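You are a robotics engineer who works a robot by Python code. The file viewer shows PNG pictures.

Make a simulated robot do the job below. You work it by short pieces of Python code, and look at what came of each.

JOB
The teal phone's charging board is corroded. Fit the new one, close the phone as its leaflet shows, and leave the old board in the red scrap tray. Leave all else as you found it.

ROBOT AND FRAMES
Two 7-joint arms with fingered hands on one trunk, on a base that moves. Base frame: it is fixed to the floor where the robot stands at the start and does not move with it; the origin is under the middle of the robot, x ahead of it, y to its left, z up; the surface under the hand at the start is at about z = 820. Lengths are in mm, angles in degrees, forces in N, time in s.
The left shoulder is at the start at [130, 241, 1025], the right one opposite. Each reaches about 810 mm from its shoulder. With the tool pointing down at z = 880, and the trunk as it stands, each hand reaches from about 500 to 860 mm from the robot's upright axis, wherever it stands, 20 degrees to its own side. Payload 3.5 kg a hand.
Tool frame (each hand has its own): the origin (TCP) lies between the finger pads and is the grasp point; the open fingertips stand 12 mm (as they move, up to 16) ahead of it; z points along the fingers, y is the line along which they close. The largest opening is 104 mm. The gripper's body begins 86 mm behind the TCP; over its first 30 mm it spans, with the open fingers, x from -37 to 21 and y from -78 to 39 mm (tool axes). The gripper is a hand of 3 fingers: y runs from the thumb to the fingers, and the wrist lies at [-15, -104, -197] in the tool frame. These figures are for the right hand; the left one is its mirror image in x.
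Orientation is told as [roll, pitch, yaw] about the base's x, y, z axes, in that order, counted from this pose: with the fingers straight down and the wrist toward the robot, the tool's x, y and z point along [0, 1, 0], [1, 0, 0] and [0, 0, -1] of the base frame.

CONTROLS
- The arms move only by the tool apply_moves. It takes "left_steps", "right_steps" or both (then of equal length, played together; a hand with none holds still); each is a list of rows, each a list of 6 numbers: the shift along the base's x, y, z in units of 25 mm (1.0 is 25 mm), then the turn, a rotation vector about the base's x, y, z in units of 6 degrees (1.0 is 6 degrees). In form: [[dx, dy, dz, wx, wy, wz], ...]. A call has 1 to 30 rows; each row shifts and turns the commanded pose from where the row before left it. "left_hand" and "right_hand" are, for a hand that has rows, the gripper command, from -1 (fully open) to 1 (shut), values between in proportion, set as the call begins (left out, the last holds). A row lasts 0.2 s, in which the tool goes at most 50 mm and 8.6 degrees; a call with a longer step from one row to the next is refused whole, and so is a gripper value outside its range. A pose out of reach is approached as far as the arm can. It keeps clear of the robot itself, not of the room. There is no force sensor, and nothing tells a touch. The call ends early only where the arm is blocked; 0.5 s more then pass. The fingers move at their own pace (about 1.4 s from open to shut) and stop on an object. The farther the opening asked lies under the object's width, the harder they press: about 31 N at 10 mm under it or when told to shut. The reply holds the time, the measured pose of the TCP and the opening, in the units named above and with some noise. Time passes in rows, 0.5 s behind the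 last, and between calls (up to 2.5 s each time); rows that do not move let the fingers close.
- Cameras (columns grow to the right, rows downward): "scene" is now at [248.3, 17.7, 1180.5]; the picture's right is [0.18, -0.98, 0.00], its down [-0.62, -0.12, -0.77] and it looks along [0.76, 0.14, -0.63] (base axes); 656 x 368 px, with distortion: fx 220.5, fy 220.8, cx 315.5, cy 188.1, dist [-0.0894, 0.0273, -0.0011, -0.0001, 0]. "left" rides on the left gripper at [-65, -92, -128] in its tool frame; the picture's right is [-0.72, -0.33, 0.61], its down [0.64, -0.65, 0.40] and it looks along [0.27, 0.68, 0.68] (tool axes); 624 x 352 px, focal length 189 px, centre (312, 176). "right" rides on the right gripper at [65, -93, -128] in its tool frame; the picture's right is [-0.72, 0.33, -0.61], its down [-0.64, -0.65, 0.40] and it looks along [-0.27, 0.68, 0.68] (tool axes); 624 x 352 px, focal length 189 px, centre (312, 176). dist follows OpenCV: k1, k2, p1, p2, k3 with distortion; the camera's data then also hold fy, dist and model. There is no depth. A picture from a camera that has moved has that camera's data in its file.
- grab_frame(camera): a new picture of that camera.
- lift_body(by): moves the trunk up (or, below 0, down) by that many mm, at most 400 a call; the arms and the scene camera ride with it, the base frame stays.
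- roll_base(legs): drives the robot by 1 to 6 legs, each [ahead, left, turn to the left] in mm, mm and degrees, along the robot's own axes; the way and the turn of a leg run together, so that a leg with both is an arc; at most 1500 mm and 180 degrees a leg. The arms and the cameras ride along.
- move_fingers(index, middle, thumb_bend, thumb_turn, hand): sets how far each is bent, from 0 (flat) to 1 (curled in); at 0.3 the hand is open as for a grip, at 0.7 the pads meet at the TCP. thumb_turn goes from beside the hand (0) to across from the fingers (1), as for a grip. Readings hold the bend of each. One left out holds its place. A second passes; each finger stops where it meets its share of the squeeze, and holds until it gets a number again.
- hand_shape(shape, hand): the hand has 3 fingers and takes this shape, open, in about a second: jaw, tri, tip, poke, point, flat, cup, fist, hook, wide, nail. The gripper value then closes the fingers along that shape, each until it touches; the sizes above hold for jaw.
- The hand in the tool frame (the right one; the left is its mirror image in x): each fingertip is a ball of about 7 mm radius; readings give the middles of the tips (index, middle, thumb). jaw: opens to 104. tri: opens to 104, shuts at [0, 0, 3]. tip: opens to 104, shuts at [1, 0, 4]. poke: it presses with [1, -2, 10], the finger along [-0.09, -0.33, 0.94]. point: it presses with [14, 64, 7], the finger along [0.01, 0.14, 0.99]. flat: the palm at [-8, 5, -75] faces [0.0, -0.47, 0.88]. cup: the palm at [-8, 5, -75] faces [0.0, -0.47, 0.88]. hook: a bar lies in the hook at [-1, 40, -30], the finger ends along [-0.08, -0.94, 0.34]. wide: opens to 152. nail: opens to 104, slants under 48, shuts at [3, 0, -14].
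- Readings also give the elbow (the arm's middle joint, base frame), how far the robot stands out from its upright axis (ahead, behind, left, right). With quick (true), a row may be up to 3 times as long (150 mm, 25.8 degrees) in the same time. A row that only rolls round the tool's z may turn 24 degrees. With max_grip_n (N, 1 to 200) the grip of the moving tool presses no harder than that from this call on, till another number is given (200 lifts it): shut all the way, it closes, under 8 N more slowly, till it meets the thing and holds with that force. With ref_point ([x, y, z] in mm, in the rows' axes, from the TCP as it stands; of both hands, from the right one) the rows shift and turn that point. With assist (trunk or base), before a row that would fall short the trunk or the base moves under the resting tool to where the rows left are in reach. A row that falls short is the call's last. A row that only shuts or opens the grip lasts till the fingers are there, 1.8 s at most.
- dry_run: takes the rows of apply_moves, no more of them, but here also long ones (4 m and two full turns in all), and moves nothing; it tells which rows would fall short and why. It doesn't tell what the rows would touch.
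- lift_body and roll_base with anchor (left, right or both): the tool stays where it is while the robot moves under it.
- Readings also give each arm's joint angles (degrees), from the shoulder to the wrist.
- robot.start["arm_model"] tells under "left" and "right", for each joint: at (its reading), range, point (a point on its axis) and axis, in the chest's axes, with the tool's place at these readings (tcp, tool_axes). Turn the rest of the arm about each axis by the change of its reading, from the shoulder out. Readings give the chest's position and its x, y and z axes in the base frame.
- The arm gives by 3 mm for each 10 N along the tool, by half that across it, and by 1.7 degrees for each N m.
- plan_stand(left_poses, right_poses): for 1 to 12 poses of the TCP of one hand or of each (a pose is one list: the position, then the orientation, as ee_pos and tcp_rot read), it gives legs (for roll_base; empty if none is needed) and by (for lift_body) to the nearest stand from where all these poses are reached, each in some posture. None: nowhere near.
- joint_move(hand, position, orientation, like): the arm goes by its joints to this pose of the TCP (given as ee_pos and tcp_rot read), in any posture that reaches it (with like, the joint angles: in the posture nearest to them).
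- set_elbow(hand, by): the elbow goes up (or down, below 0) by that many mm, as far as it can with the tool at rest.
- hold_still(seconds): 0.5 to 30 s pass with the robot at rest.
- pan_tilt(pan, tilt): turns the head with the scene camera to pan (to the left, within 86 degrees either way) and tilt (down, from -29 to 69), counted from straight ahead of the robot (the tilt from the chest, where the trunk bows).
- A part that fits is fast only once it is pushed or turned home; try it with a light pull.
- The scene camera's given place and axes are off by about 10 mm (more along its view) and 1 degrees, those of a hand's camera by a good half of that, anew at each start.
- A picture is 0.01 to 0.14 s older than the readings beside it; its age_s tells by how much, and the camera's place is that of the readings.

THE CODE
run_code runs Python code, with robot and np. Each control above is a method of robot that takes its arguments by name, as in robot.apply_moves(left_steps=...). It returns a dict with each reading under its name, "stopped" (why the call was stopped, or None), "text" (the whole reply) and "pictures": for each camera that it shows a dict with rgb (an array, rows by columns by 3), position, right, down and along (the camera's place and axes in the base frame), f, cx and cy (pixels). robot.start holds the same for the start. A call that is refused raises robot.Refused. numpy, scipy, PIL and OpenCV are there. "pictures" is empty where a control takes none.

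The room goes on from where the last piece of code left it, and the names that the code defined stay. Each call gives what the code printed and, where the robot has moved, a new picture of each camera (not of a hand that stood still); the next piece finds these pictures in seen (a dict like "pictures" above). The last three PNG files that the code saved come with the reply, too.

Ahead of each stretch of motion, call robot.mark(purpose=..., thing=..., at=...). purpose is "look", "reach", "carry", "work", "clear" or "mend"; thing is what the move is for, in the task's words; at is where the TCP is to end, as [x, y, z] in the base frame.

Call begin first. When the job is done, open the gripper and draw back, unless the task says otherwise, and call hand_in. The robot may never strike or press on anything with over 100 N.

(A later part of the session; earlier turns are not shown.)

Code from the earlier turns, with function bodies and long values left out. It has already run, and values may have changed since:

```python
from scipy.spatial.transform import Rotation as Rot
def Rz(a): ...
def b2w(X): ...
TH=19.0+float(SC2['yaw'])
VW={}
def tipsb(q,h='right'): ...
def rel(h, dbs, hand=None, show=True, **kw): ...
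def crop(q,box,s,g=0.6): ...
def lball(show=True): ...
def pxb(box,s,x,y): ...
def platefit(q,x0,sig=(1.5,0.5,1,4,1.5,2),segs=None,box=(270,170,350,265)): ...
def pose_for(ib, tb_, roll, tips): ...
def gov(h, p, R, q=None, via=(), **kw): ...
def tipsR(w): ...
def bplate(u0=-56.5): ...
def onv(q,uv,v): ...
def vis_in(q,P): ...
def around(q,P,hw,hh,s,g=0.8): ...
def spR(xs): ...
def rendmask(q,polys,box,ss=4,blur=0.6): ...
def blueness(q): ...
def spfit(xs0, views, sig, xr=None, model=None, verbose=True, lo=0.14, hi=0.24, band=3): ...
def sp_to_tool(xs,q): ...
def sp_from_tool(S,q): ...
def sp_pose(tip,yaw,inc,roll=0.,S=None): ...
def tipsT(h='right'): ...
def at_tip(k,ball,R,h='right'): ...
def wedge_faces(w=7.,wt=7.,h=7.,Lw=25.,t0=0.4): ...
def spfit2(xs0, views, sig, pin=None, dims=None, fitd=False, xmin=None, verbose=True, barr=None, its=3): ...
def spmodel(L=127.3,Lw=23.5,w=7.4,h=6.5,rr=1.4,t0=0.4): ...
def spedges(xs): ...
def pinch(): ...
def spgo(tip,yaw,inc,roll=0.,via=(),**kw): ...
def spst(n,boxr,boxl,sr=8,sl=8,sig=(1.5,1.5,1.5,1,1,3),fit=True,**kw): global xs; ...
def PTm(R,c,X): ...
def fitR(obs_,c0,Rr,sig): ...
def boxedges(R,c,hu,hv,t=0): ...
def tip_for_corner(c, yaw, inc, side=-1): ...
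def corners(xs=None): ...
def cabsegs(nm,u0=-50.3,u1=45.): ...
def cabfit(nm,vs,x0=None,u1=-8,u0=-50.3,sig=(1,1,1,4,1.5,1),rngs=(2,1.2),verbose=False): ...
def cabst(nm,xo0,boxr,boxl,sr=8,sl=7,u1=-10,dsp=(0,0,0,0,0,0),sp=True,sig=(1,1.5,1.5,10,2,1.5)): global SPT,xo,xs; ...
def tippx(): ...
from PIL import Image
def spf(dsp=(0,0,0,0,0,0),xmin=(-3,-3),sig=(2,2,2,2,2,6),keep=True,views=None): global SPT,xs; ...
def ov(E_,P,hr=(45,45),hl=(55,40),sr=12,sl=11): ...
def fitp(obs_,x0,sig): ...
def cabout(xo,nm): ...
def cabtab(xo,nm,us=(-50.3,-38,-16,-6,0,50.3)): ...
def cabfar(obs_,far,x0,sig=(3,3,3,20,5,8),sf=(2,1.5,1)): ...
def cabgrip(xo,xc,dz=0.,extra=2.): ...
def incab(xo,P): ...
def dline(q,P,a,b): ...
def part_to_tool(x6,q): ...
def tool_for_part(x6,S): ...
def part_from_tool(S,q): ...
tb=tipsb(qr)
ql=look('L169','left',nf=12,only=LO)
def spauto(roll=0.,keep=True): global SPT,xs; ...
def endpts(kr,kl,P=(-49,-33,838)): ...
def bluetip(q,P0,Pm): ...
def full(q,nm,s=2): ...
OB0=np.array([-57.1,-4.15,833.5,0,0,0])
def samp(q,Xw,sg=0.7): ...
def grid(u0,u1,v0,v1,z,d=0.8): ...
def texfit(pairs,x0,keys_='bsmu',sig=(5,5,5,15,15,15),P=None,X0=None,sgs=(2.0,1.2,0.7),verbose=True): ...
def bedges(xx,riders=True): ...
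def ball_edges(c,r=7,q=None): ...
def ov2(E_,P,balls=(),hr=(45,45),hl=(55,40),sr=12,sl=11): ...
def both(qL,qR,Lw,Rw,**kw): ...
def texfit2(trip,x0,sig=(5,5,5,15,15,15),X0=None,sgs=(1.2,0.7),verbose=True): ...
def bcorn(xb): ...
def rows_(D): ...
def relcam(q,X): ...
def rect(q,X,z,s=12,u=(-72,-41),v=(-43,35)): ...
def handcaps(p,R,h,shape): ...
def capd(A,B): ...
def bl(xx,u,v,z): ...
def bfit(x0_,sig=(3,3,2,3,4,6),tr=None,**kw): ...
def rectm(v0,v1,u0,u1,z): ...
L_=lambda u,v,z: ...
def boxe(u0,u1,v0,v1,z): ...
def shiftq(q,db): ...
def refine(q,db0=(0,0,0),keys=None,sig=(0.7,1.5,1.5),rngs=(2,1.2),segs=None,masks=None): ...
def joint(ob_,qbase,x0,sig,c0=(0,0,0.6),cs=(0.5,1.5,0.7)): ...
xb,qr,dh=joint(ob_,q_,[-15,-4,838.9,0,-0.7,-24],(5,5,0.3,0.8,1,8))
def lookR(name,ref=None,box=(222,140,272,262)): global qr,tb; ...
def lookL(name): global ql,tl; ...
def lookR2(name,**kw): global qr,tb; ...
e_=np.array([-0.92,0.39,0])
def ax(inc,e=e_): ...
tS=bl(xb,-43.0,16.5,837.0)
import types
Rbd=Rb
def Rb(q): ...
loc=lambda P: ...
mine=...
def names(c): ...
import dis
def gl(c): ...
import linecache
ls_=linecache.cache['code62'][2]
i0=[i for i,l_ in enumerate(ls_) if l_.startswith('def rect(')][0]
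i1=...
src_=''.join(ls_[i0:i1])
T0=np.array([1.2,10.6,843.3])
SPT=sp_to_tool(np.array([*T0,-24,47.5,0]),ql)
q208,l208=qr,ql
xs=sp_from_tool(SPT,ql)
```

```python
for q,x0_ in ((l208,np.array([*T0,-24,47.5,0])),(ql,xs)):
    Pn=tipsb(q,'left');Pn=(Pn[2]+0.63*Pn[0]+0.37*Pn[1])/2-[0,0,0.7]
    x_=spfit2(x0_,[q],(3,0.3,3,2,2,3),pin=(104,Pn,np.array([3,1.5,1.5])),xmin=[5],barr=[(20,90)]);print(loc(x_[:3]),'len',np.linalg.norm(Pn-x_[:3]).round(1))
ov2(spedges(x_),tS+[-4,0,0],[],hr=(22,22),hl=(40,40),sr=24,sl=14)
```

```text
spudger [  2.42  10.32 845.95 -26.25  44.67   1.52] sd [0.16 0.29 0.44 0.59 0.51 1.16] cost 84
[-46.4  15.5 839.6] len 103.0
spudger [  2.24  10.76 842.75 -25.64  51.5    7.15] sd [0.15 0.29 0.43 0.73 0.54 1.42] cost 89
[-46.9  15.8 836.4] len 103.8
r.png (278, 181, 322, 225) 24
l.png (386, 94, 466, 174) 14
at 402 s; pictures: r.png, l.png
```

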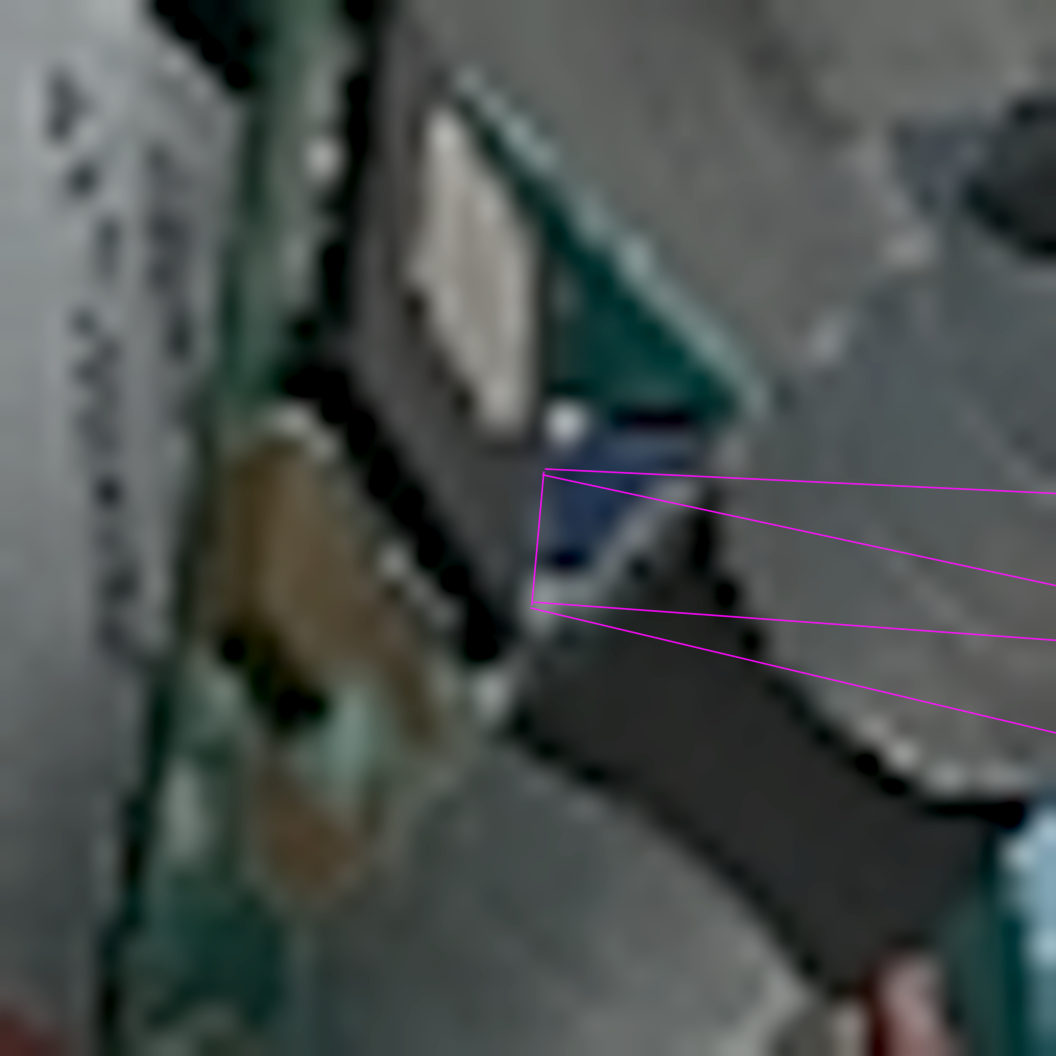

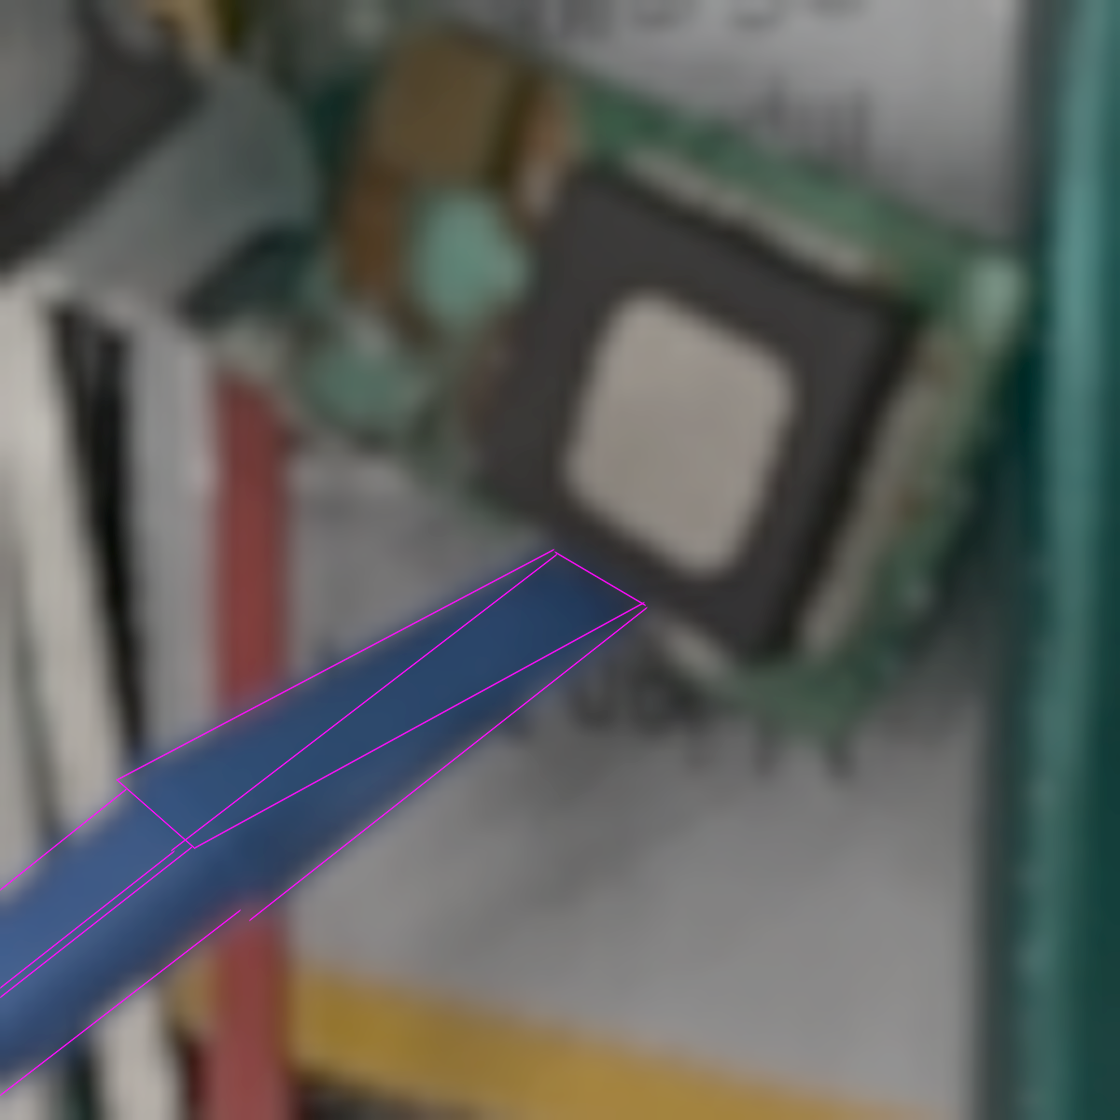

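```python
a_=ax(50)
robot.mark(purpose='work',thing='speaker',at=[float(v) for v in ql['tcp']+Rz(TH)@(a_*6)])
rel('left',[tuple(a_*1.2)]*5)
lookR2('c210');lookL('L210')
xs=sp_from_tool(SPT,ql);print(xs.round(1),loc(xs[:3]))
ov2([],tS+[-4,0,0],[],hr=(30,30),hl=(50,50),sr=18,sl=11)
```

```text
t 403.6 stop None [ 55.46 -11.95 927.2 ] [53.2, -4.9, -99.6] w 0.9 [[-5.6, 4.7, 3.9], [9.2, 6.0, 4.4], [0.0, -11.0, 2.1]]
   lines 102 patches ['lab', 'scrNR', 'tph_nr', 'binp'] ph [-0.39  0.55 -0.03] sd [0.06 0.13 0.19]
R tcp [-17.64 -13.71 849.96] [-28.55 -21.1   64.21] read [-17.7 -16.7 849.2] tip [2.5, -2.2, 2.3] [0.72, 0.93, 0.0, 0.09] ball [-19.  -14.  846.2]
   lines 111 patches ['scrNR', 'blue', 'red', 'dark', 'pcb'] ph [-0.25 -0.18  0.1 ] sd [0.31 0.13 0.29]
look L210 tcp(b) [ 52.89 -13.49 928.32] rpy [  53.26   -4.68 -118.91] | cam [ 55.1  -12.58 926.02] | read [ 55.46 -11.95 927.2 ] d [-1.65 -1.41  2.18 -0.02 -0.04 -0.08]
[  1.7  11.8 839.1 -23.7  54.8  -0.2] [-47.9  16.5 832.7]
r.png (270, 173, 330, 233) 18
l.png (374, 85, 474, 185) 11
at 404 s; pictures: scene, r.png, l.png
```

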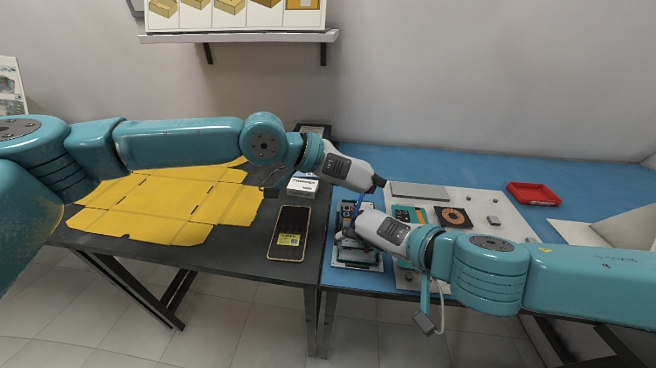

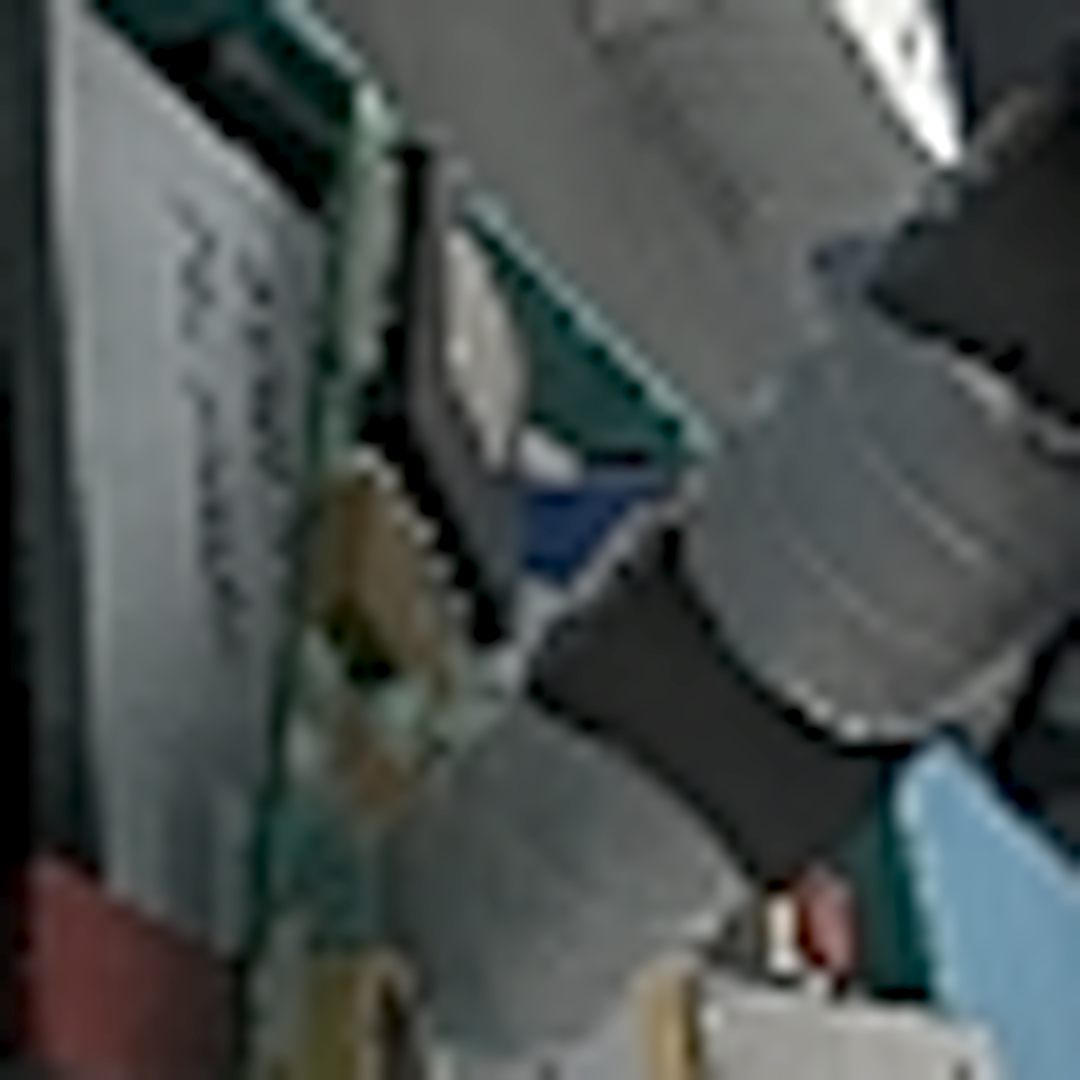

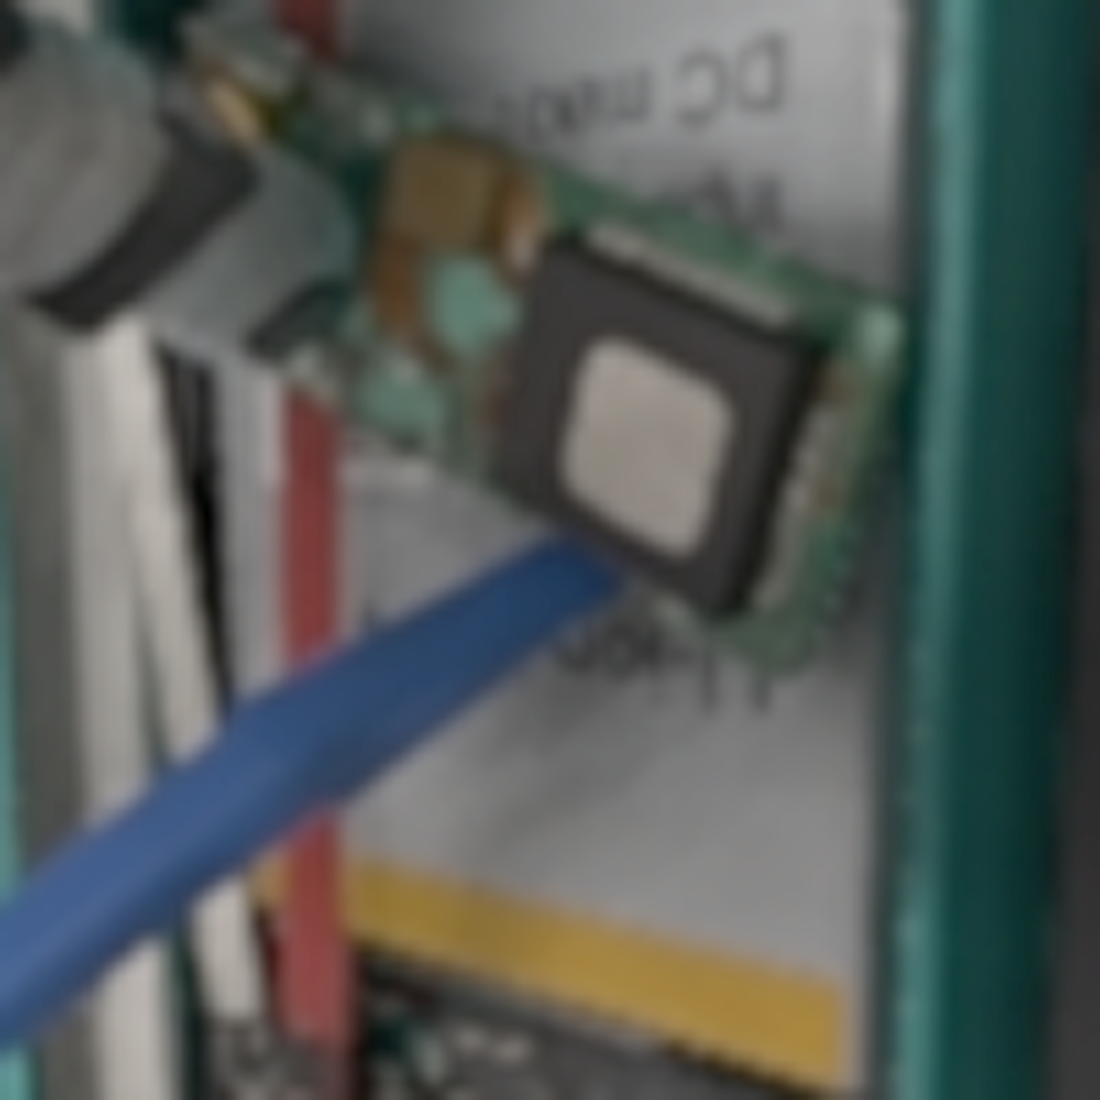

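```python
T1=xs[:3].copy()
r_=spgo(T1+1.5*e_+[0,0,0.3],-24,38,vmax=7,wmax=3.2,mark=('work','speaker'))
lookR2('c211');lookL('L211')
xs=sp_from_tool(SPT,ql);print(xs.round(1),loc(xs[:3]))
ov2([],tS+[-4,0,0],[],hr=(30,30),hl=(50,50),sr=18,sl=11)
```

```text
t 405.5 [ 74.67 -21.84 904.2 ] [36.5, -5.8, -98.0] w 0.7 [[-5.7, 5.8, 3.7], [9.2, 6.0, 4.4], [1.3, -9.4, 2.3]] [0.7, 0.7, 0.67, 1.0]
   lines 101 patches ['lab', 'scrNR', 'tph_nr'] ph [0.05 0.35 0.  ] sd [0.06 0.13 0.18]
R tcp [-17.73 -13.71 850.12] [-28.54 -21.13  64.22] read [-16.79 -15.64 849.2 ] tip [2.5, -2.2, 2.3] [0.72, 0.93, 0.0, 0.08] ball [-19.1 -14.  846.3]
   lines 107 patches ['blue', 'dark', 'pcb'] ph [ 0.32 -0.35  0.14] sd [0.44 0.13 0.35]
look L211 tcp(b) [ 74.22 -23.71 906.23] rpy [  36.57   -5.77 -117.33] | cam [ 75.84 -22.01 904.95] | read [ 74.67 -21.84 904.2 ] d [-1.11 -2.25  1.26 -0.04  0.03  0.08]
[  1.9  11.1 837.1 -23.9  38.1   0. ] [-47.6  15.9 830.7]
r.png (270, 173, 330, 233) 18
l.png (373, 83, 473, 183) 11
at 405 s; pictures: scene, left, r.png, l.png
```

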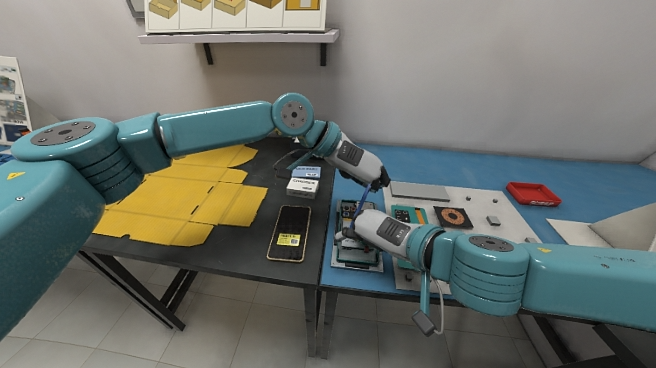

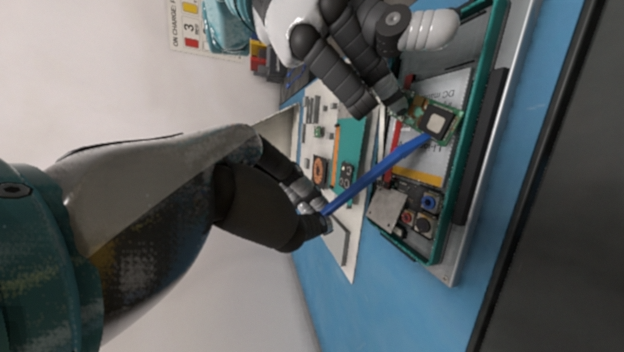

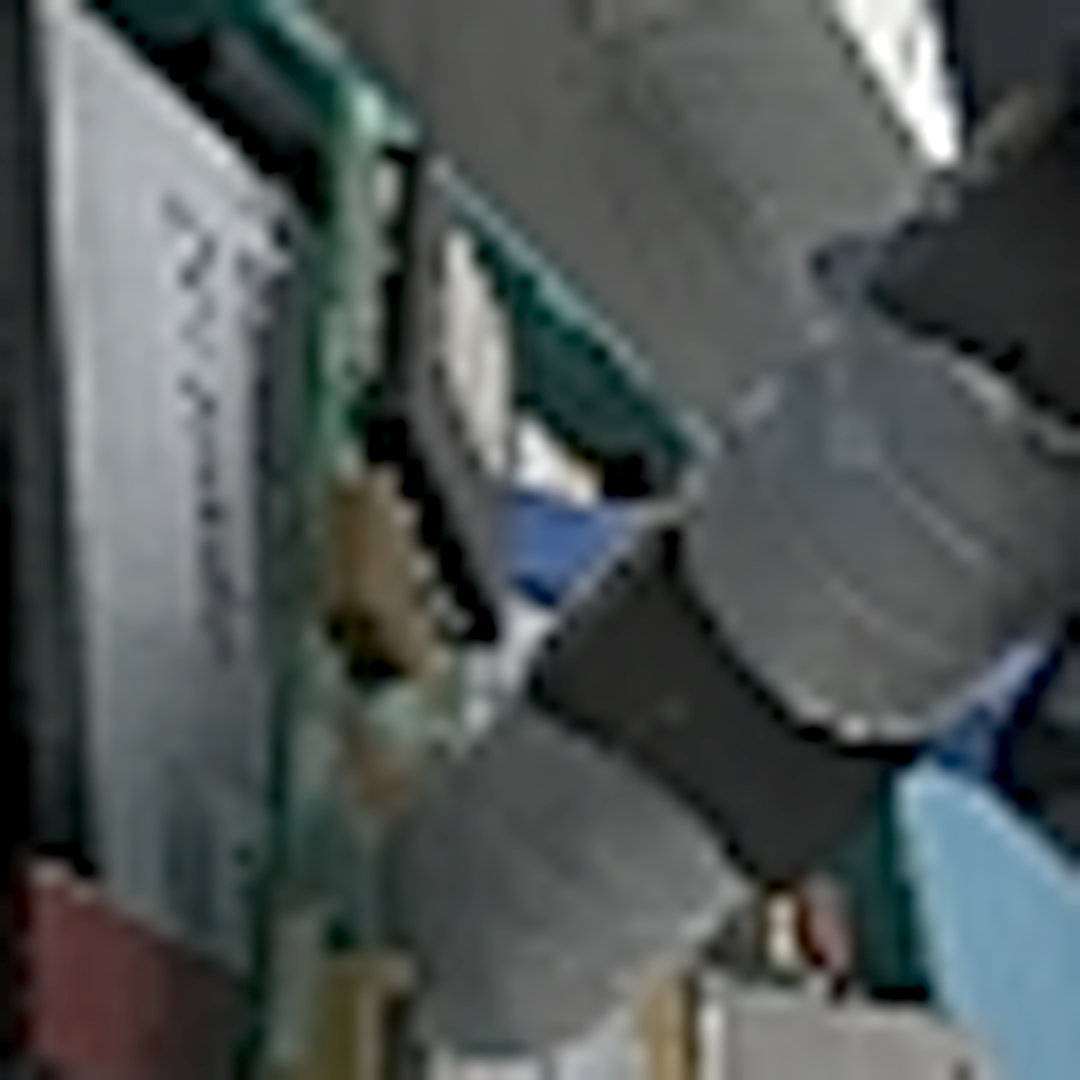

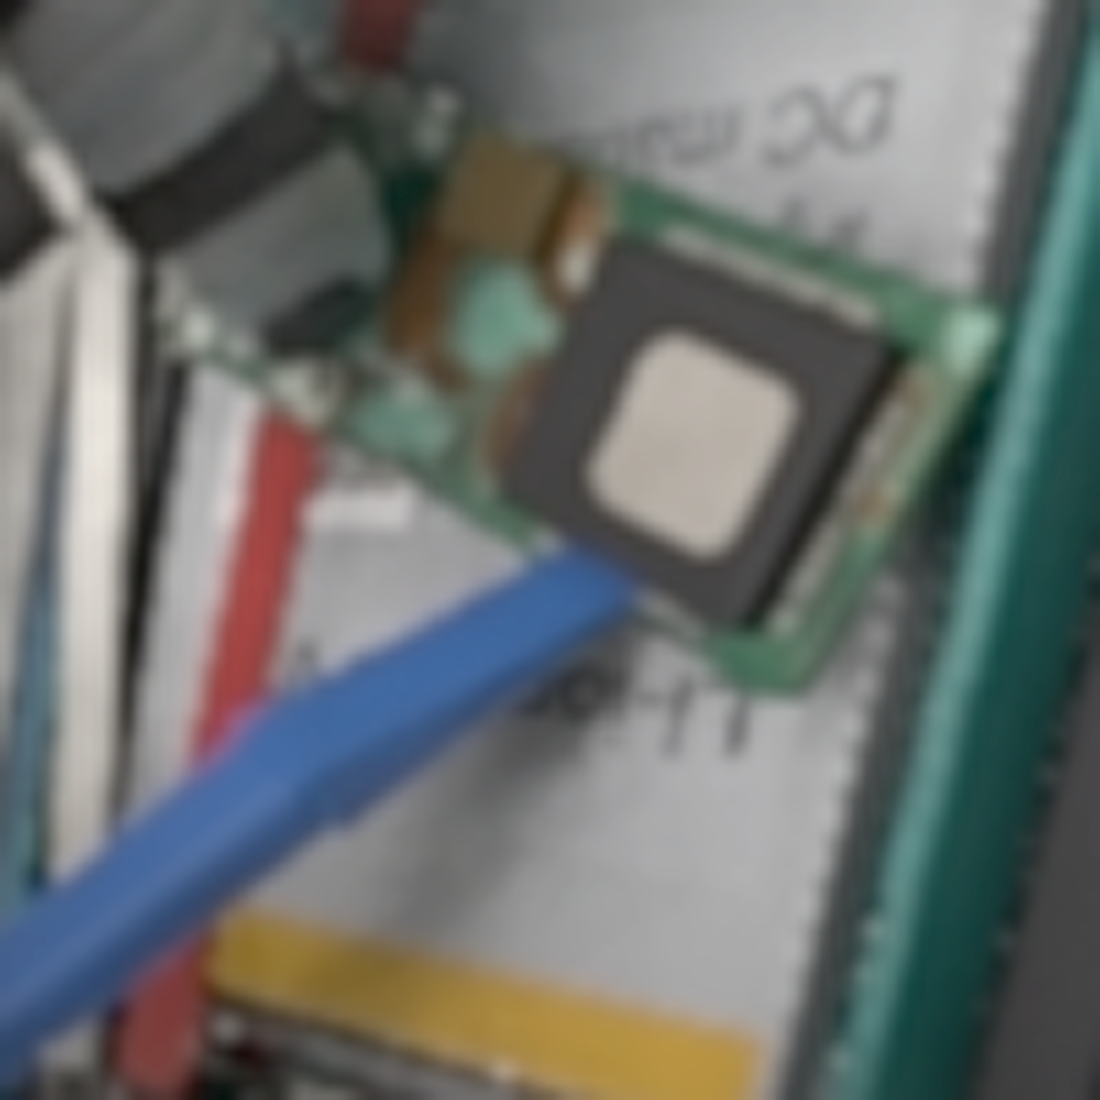

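```python
bxl=(385,118,445,168)
ims=[crop(VW[k],bxl,13,0.55) for k in ('L199','L208','L210','L211')]
Image.fromarray(np.vstack([np.hstack(ims[:2]),np.hstack(ims[2:])])).save('a.png')
xb2=texfit2([(VW['c199'],qr,'w'),(VW['c199'],qr,'m'),(VW['L189'],ql,'s'),(VW['L189'],ql,'eu')],xb,sig=(2,2,1,2,4,3));print(bcorn(xb2).tolist())
for k in ('L208','L209','L210','L211'):
    q=VW[k];xa=texfit2([(VW['L189'],q,'eu')],xb2,sig=(2,2,.05,.05,.05,.05),verbose=False);xs_=texfit2([(VW['L189'],q,'w')],xa,sig=(2,2,.05,.05,.05,.05),verbose=False);print(k,(Rbd.T@(xs_-xa)[:3]).round(2))
```

```text
texfit [-15.18  -2.33 839.41   1.79   8.07 -23.72] cost 0.827
[[-39.4, -30.1, 839.9], [-18.1, -39.5, 836.6], [10.5, 24.8, 838.7], [-10.8, 34.2, 842.0]]
L208 [-0.17 -1.19  0.04]
L209 [ 0.1  -1.26  0.03]
L210 [-0.55 -0.    0.03]
L211 [-1.08 -0.24  0.05]
at 405 s; pictures: a.png
```

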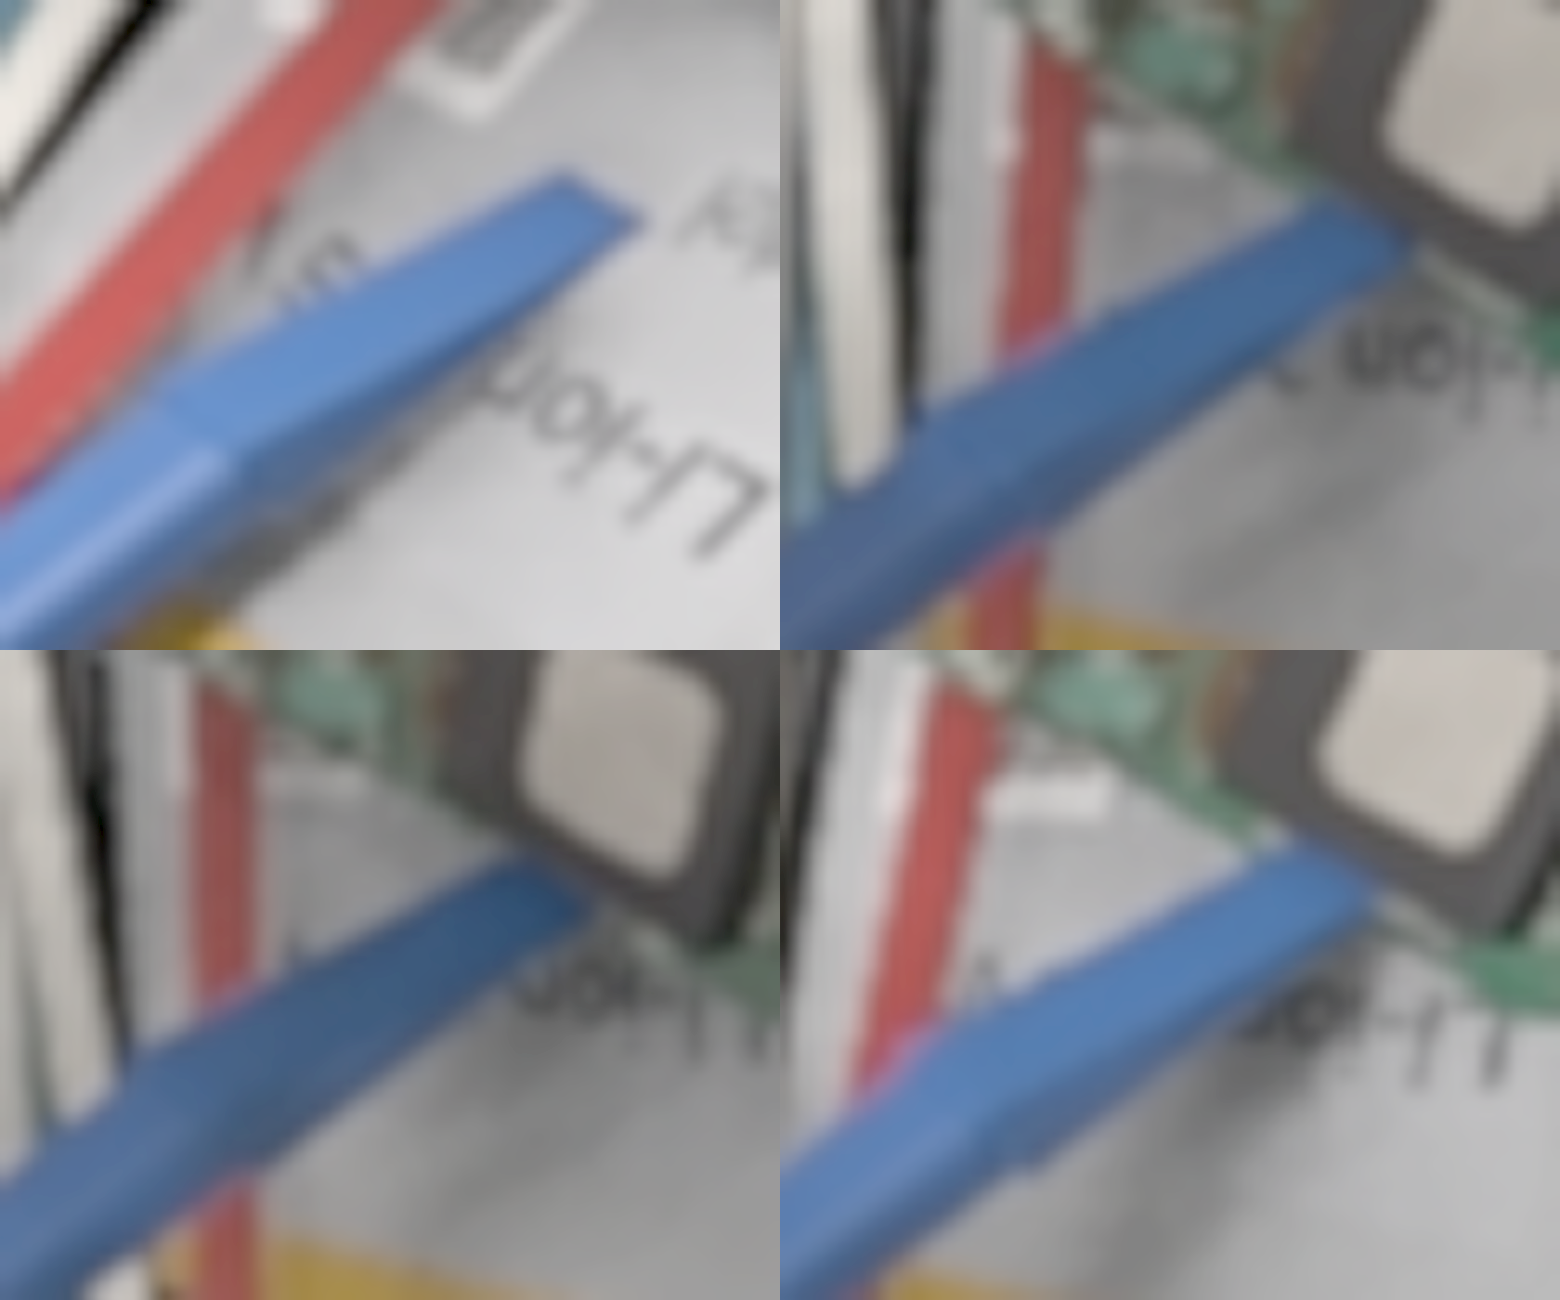

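```python
T1=xs[:3].copy()
r_=spgo(T1+1.0*e_+2*ax(50),-24,52,via=[(T1+1.0*e_,-24,45)],vmax=8,wmax=3.5,mark=('work','speaker'))
lookR2('c212');lookL('L212')
xs=sp_from_tool(SPT,ql);print(xs.round(1),loc(xs[:3]))
ov2([],tS+[-4,0,0],[],hr=(40,40),hl=(50,50),sr=13,sl=11)
```

```text
t 407.3 [ 53.99 -13.13 920.9 ] [50.2, -4.9, -99.7] w 0.0 [[-5.7, 5.8, 3.7], [13.6, 5.7, 3.8], [1.3, -9.4, 2.3]] [0.7, 0.7, 0.67, 1.0]
   lines 102 patches ['lab', 'scrNR', 'tph_nr'] ph [0.05 0.35 0.  ] sd [0.07 0.15 0.2 ]
R tcp [-18.24 -13.97 849.17] [-28.44 -21.04  64.21] read [-16.94 -16.65 847.3 ] tip [2.7, -3.7, 0.8] [0.73, 0.93, 0.0, 0.08] ball [-21.2 -15.6 846. ]
   lines 114 patches ['blue', 'red', 'dark', 'pcb', 'bLi'] ph [ 0.29 -0.31  0.13] sd [0.32 0.14 0.31]
look L212 tcp(b) [ 52.19 -15.23 922.68] rpy [  50.05   -4.77 -119.02] | cam [ 53.96 -14.72 919.99] | read [ 53.99 -13.13 920.9 ] d [-1.42 -0.95  2.53 -0.02 -0.05 -0.05]
[ -3.2  12.7 836.7 -24.3  51.6   0.1] [-52.8  15.3 830.6]
r.png (261, 163, 341, 243) 13
l.png (370, 92, 470, 192) 11
at 407 s; pictures: scene, left, r.png, l.png
```

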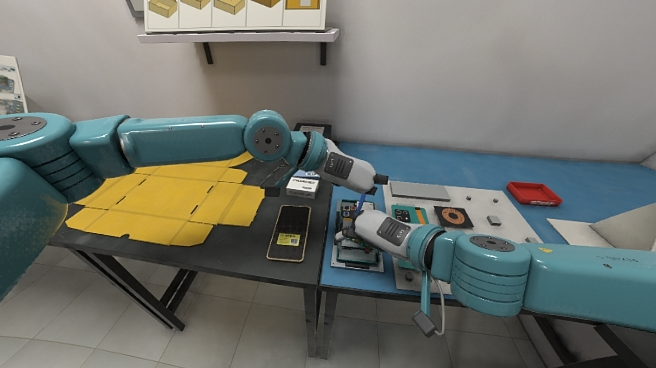

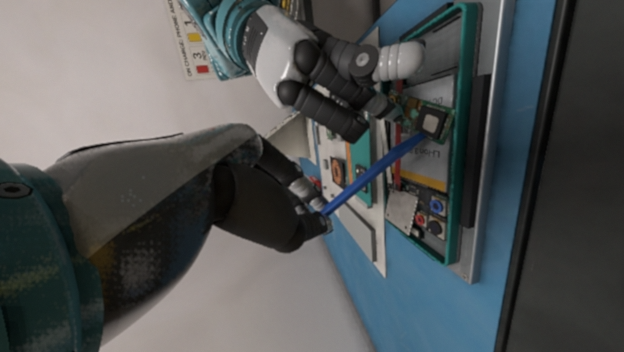

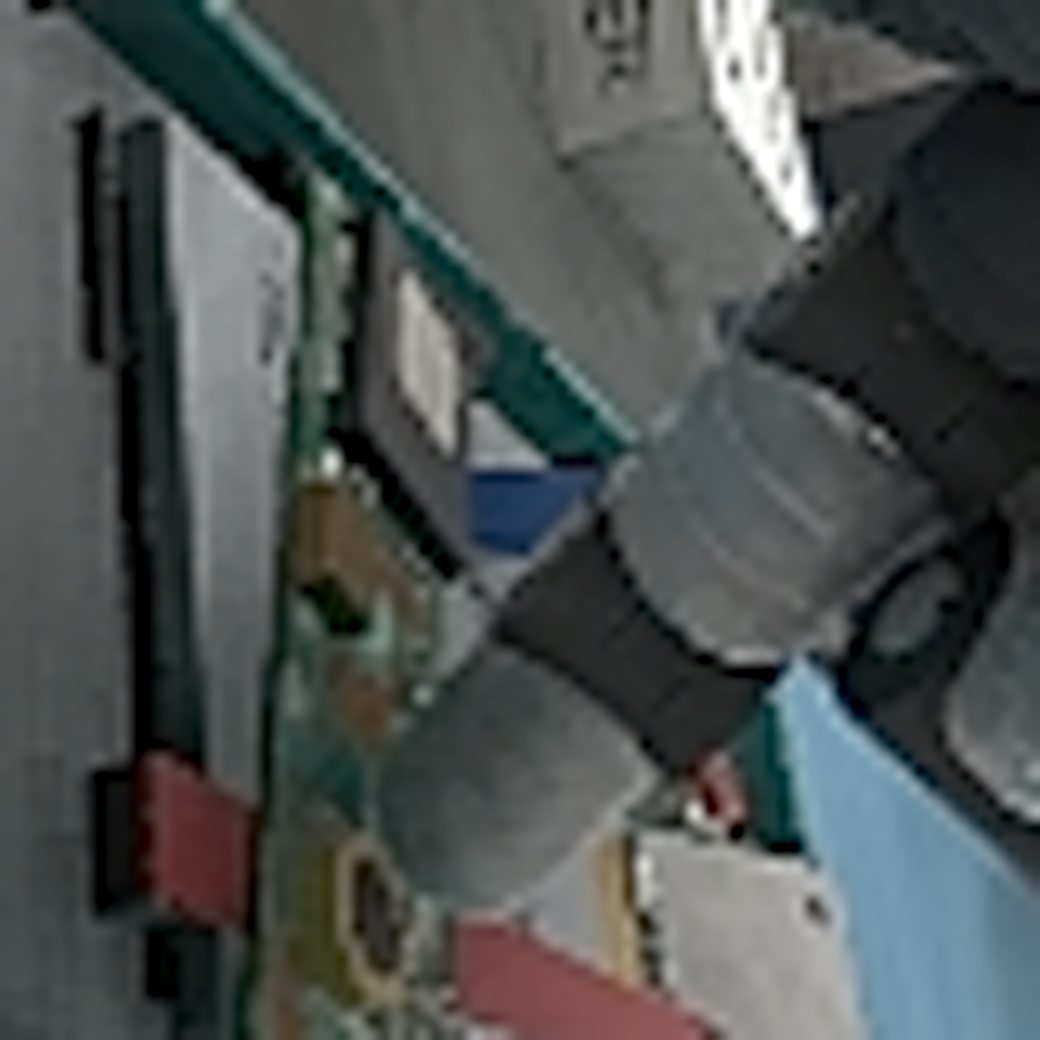

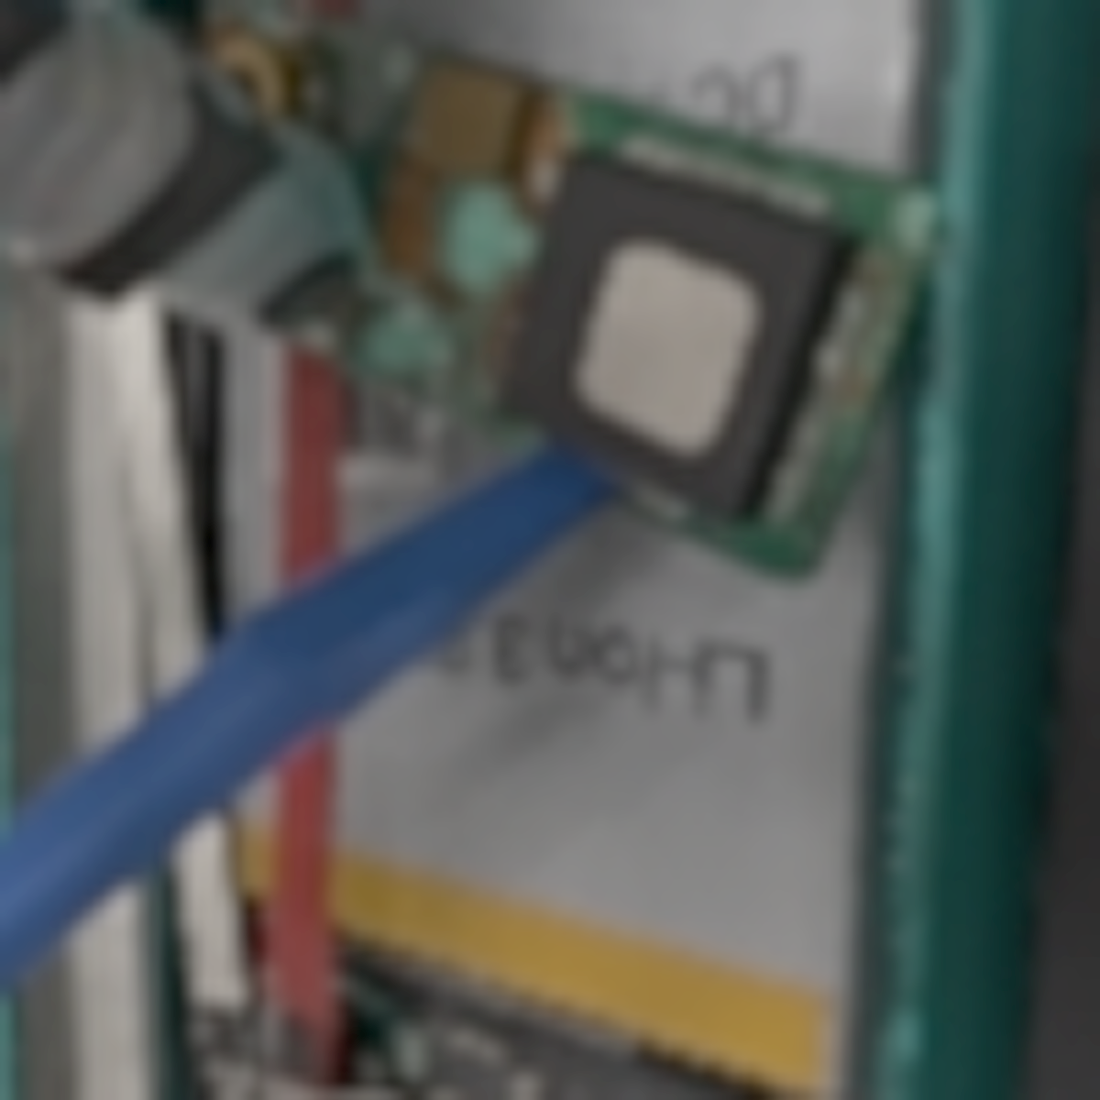

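```python
xb=texfit2([(VW['c199'],qr,'w'),(VW['c199'],qr,'m'),(VW['L189'],ql,'s'),(VW['L189'],ql,'eu')],[-19,-2,838.9,0,0,-16],sig=(3,3,0.5,1,2,5),sgs=(2.5,1.2,0.7));print(bcorn(xb).tolist())
Ta=bl(xb,-48.9,15,833.7);print('tip should be',Ta,'unloaded',sp_from_tool(SPT,ql).round(1),'len',np.linalg.norm(pinch()-Ta).round(1))
for inc in (55,60,65):
    pL=sp_pose(Ta+8*ax(inc),-20,inc);print(inc,capd(handcaps(pL[0],pL[1],'left','jaw'),handcaps(qr['tcp'],qr['Rt'],'right','poke')))
ov2(bedges(xb),xb[:3],[],hr=(45,55),hl=(60,60),sr=10,sl=9)
```

```text
texfit [-20.45  -3.2  838.7    1.14   1.37 -21.79] cost 0.681
[[-43.6, -31.8, 838.3], [-21.8, -40.6, 837.7], [4.3, 24.8, 839.1], [-17.5, 33.5, 839.7]]
tip should be [ -5.72  11.52 839.09] unloaded [ -3.2  12.7 836.7 -24.3  51.6   0.1] len 105.9
55 (np.float64(8.7), 1, 6)
60 (np.float64(1.4), 1, 6)
65 (np.float64(-5.5), 1, 6)
r.png (243, 156, 333, 266) 10
l.png (353, 51, 473, 171) 9
at 407 s; pictures: r.png, l.png
```

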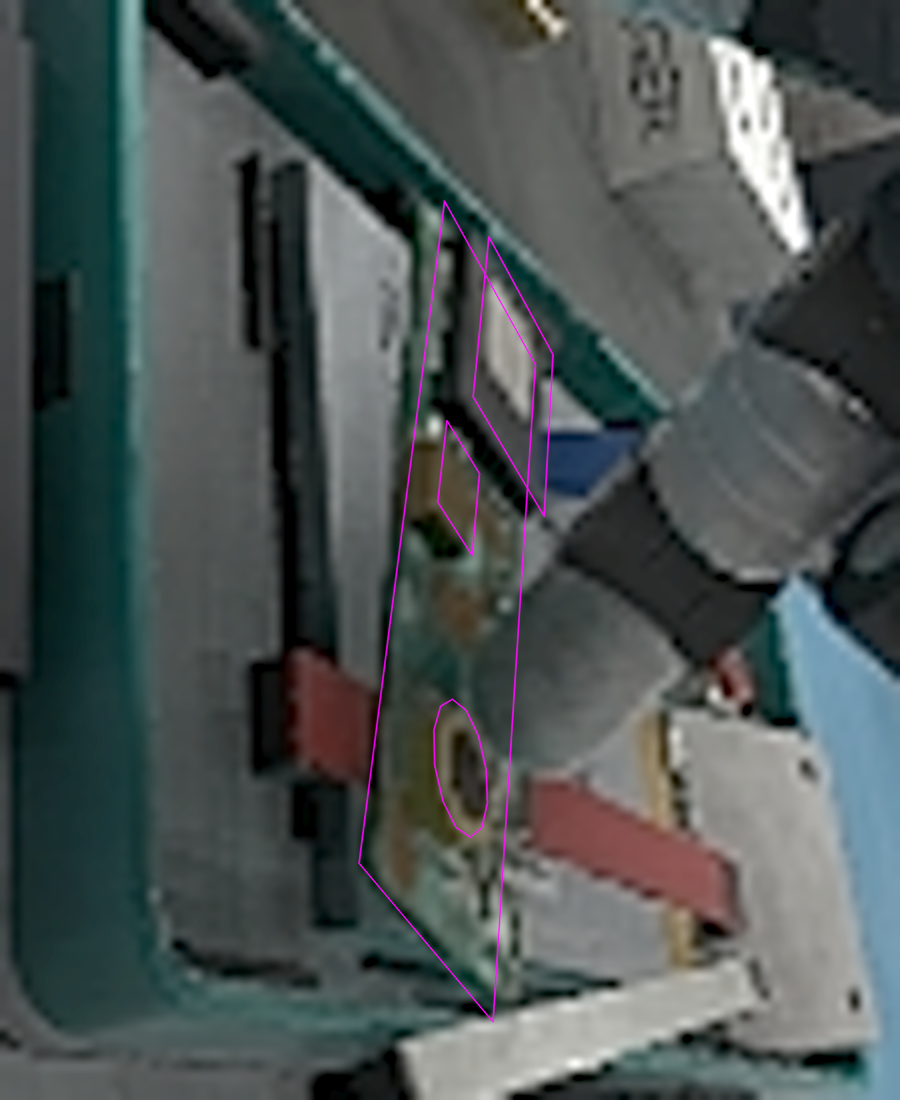

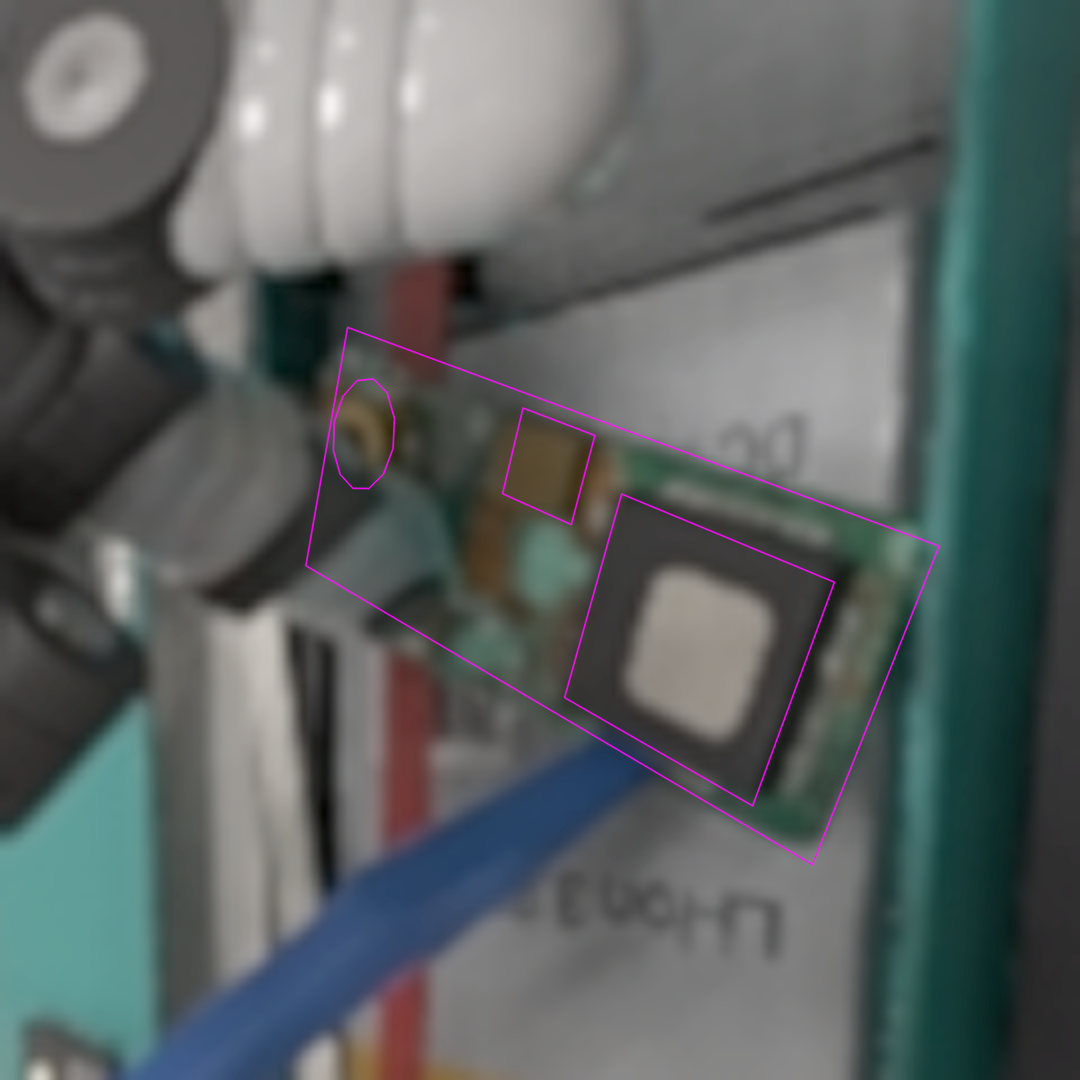

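```python
br_=(243,156,333,266);bl_=(353,51,473,171)
ob_=[(ql,pxb(bl_,9,625,497),L_(-65,6.3,837.1)),(ql,pxb(bl_,9,840,570),L_(-65,27.6,837.1)),(ql,pxb(bl_,9,562,705),L_(-48.3,6.3,837.1)),(ql,pxb(bl_,9,755,797),L_(-48.3,27.6,837.1)),
 (qr,pxb(br_,10,468,772),L_(-61,-28.3,837.1)),(qr,pxb(br_,10,468,232),L_(-65,27.6,837.1)),(qr,pxb(br_,10,455,400),L_(-65,6.3,837.1)),(qr,pxb(br_,10,540,510),L_(-48.3,6.3,837.1)),
 (qr,pxb(br_,10,372,870),L_(-68,-40,833.5)),(qr,pxb(br_,10,505,1000),L_(-44.5,-40,833.5))]
xb=fitp(ob_,[-19,-2,838.7,0,-1,-16],(5,5,0.5,1,1.5,8));print(bcorn(xb).tolist())
Ta=bl(xb,-48.9,15,833.7);print('tip should be',Ta,'unloaded',sp_from_tool(SPT,ql).round(1),'len',np.linalg.norm(pinch()-Ta).round(1))
stop=bl(xb,-73.3,15.5,833.5);print(stop)
for inc in (50,55,60):
    pL=sp_pose(Ta+8*ax(inc),-17,inc);print(inc,capd(handcaps(pL[0],pL[1],'left','jaw'),handcaps(b2w(np.array([stop[0],stop[1],843.8]))-qr['Rt']@np.array([2,-1,3]),qr['Rt'],'right','poke')))
```

```text
fit [-20.26  -2.95 838.87   0.2   -0.8  -20.85] res [ 0.3 -0.7  0.9  0.3  0.4 -0.9  0.6  0.4  0.  -0.7  1.2  0.   1.3 -0.6  0.6 -0.1 -0.5  0.4  0.6  2.5]
[[-43.0, -32.0, 838.6], [-21.0, -40.3, 838.9], [4.0, 25.5, 839.2], [-17.9, 33.8, 838.8]]
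tip should be [ -5.79  12.02 839.26] unloaded [ -3.2  12.7 836.7 -24.3  51.6   0.1] len 105.9
[-28.41  21.18 838.72]
50 (np.float64(20.9), 6, 6)
55 (np.float64(11.3), 6, 6)
60 (np.float64(2.0), 6, 6)
at 407 s; pictures: none, as the robot has not moved
```

```python
robot.mark(purpose='reach',thing='old charging board',at=[float(v) for v in b2w(np.array([-29,20.3,853]))])
rel('right',[(0,0,5),(0,0,6),(-2,5,4),(-4,11,1),(-3.5,12,-1),(-1.8,7,-3)])
lookR2('c213');lookL('L213')
ov2(bedges(xb),xb[:3],[tb[0]],hr=(50,60),hl=(60,60),sr=9,sl=9)
```

```text
t 409.1 stop None [-28.01  16.24 851.5 ] [-27.8, -20.5, 83.1] w 0.2 [[1.2, 5.4, 4.5], [-10.1, -3.8, -46.8], [36.4, 38.4, -30.2]]
   lines 88 patches ['lab', 'lab2', 'scrNL', 'tph_fr', 'tph_nr'] ph [0.05 0.35 0.  ] sd [0.12 0.2  0.16]
R tcp [-27.53  17.6  853.64] [-27.91 -20.42  63.82] read [-28.01  16.24 851.5 ] tip [1.2, 5.4, 4.5] [0.69, 0.93, 0.0, 0.09] ball [-23.7  23.1 851.3]
   lines 91 patches ['blue', 'dark', 'pcb', 'bLi'] ph [ 0.39 -0.55  0.16] sd [0.42 0.19 0.36]
look L213 tcp(b) [ 50.66 -15.44 918.83] rpy [  49.59   -4.82 -119.05] | cam [ 51.86 -13.6  916.64] | read [ 51.58 -13.35 916.5 ] d [-0.45 -2.01  2.02 -0.01 -0.07 -0.06]
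r.png (242, 191, 342, 311) 9
l.png (349, 55, 469, 175) 9
at 409 s; pictures: scene, right, left, r.png, l.png
```

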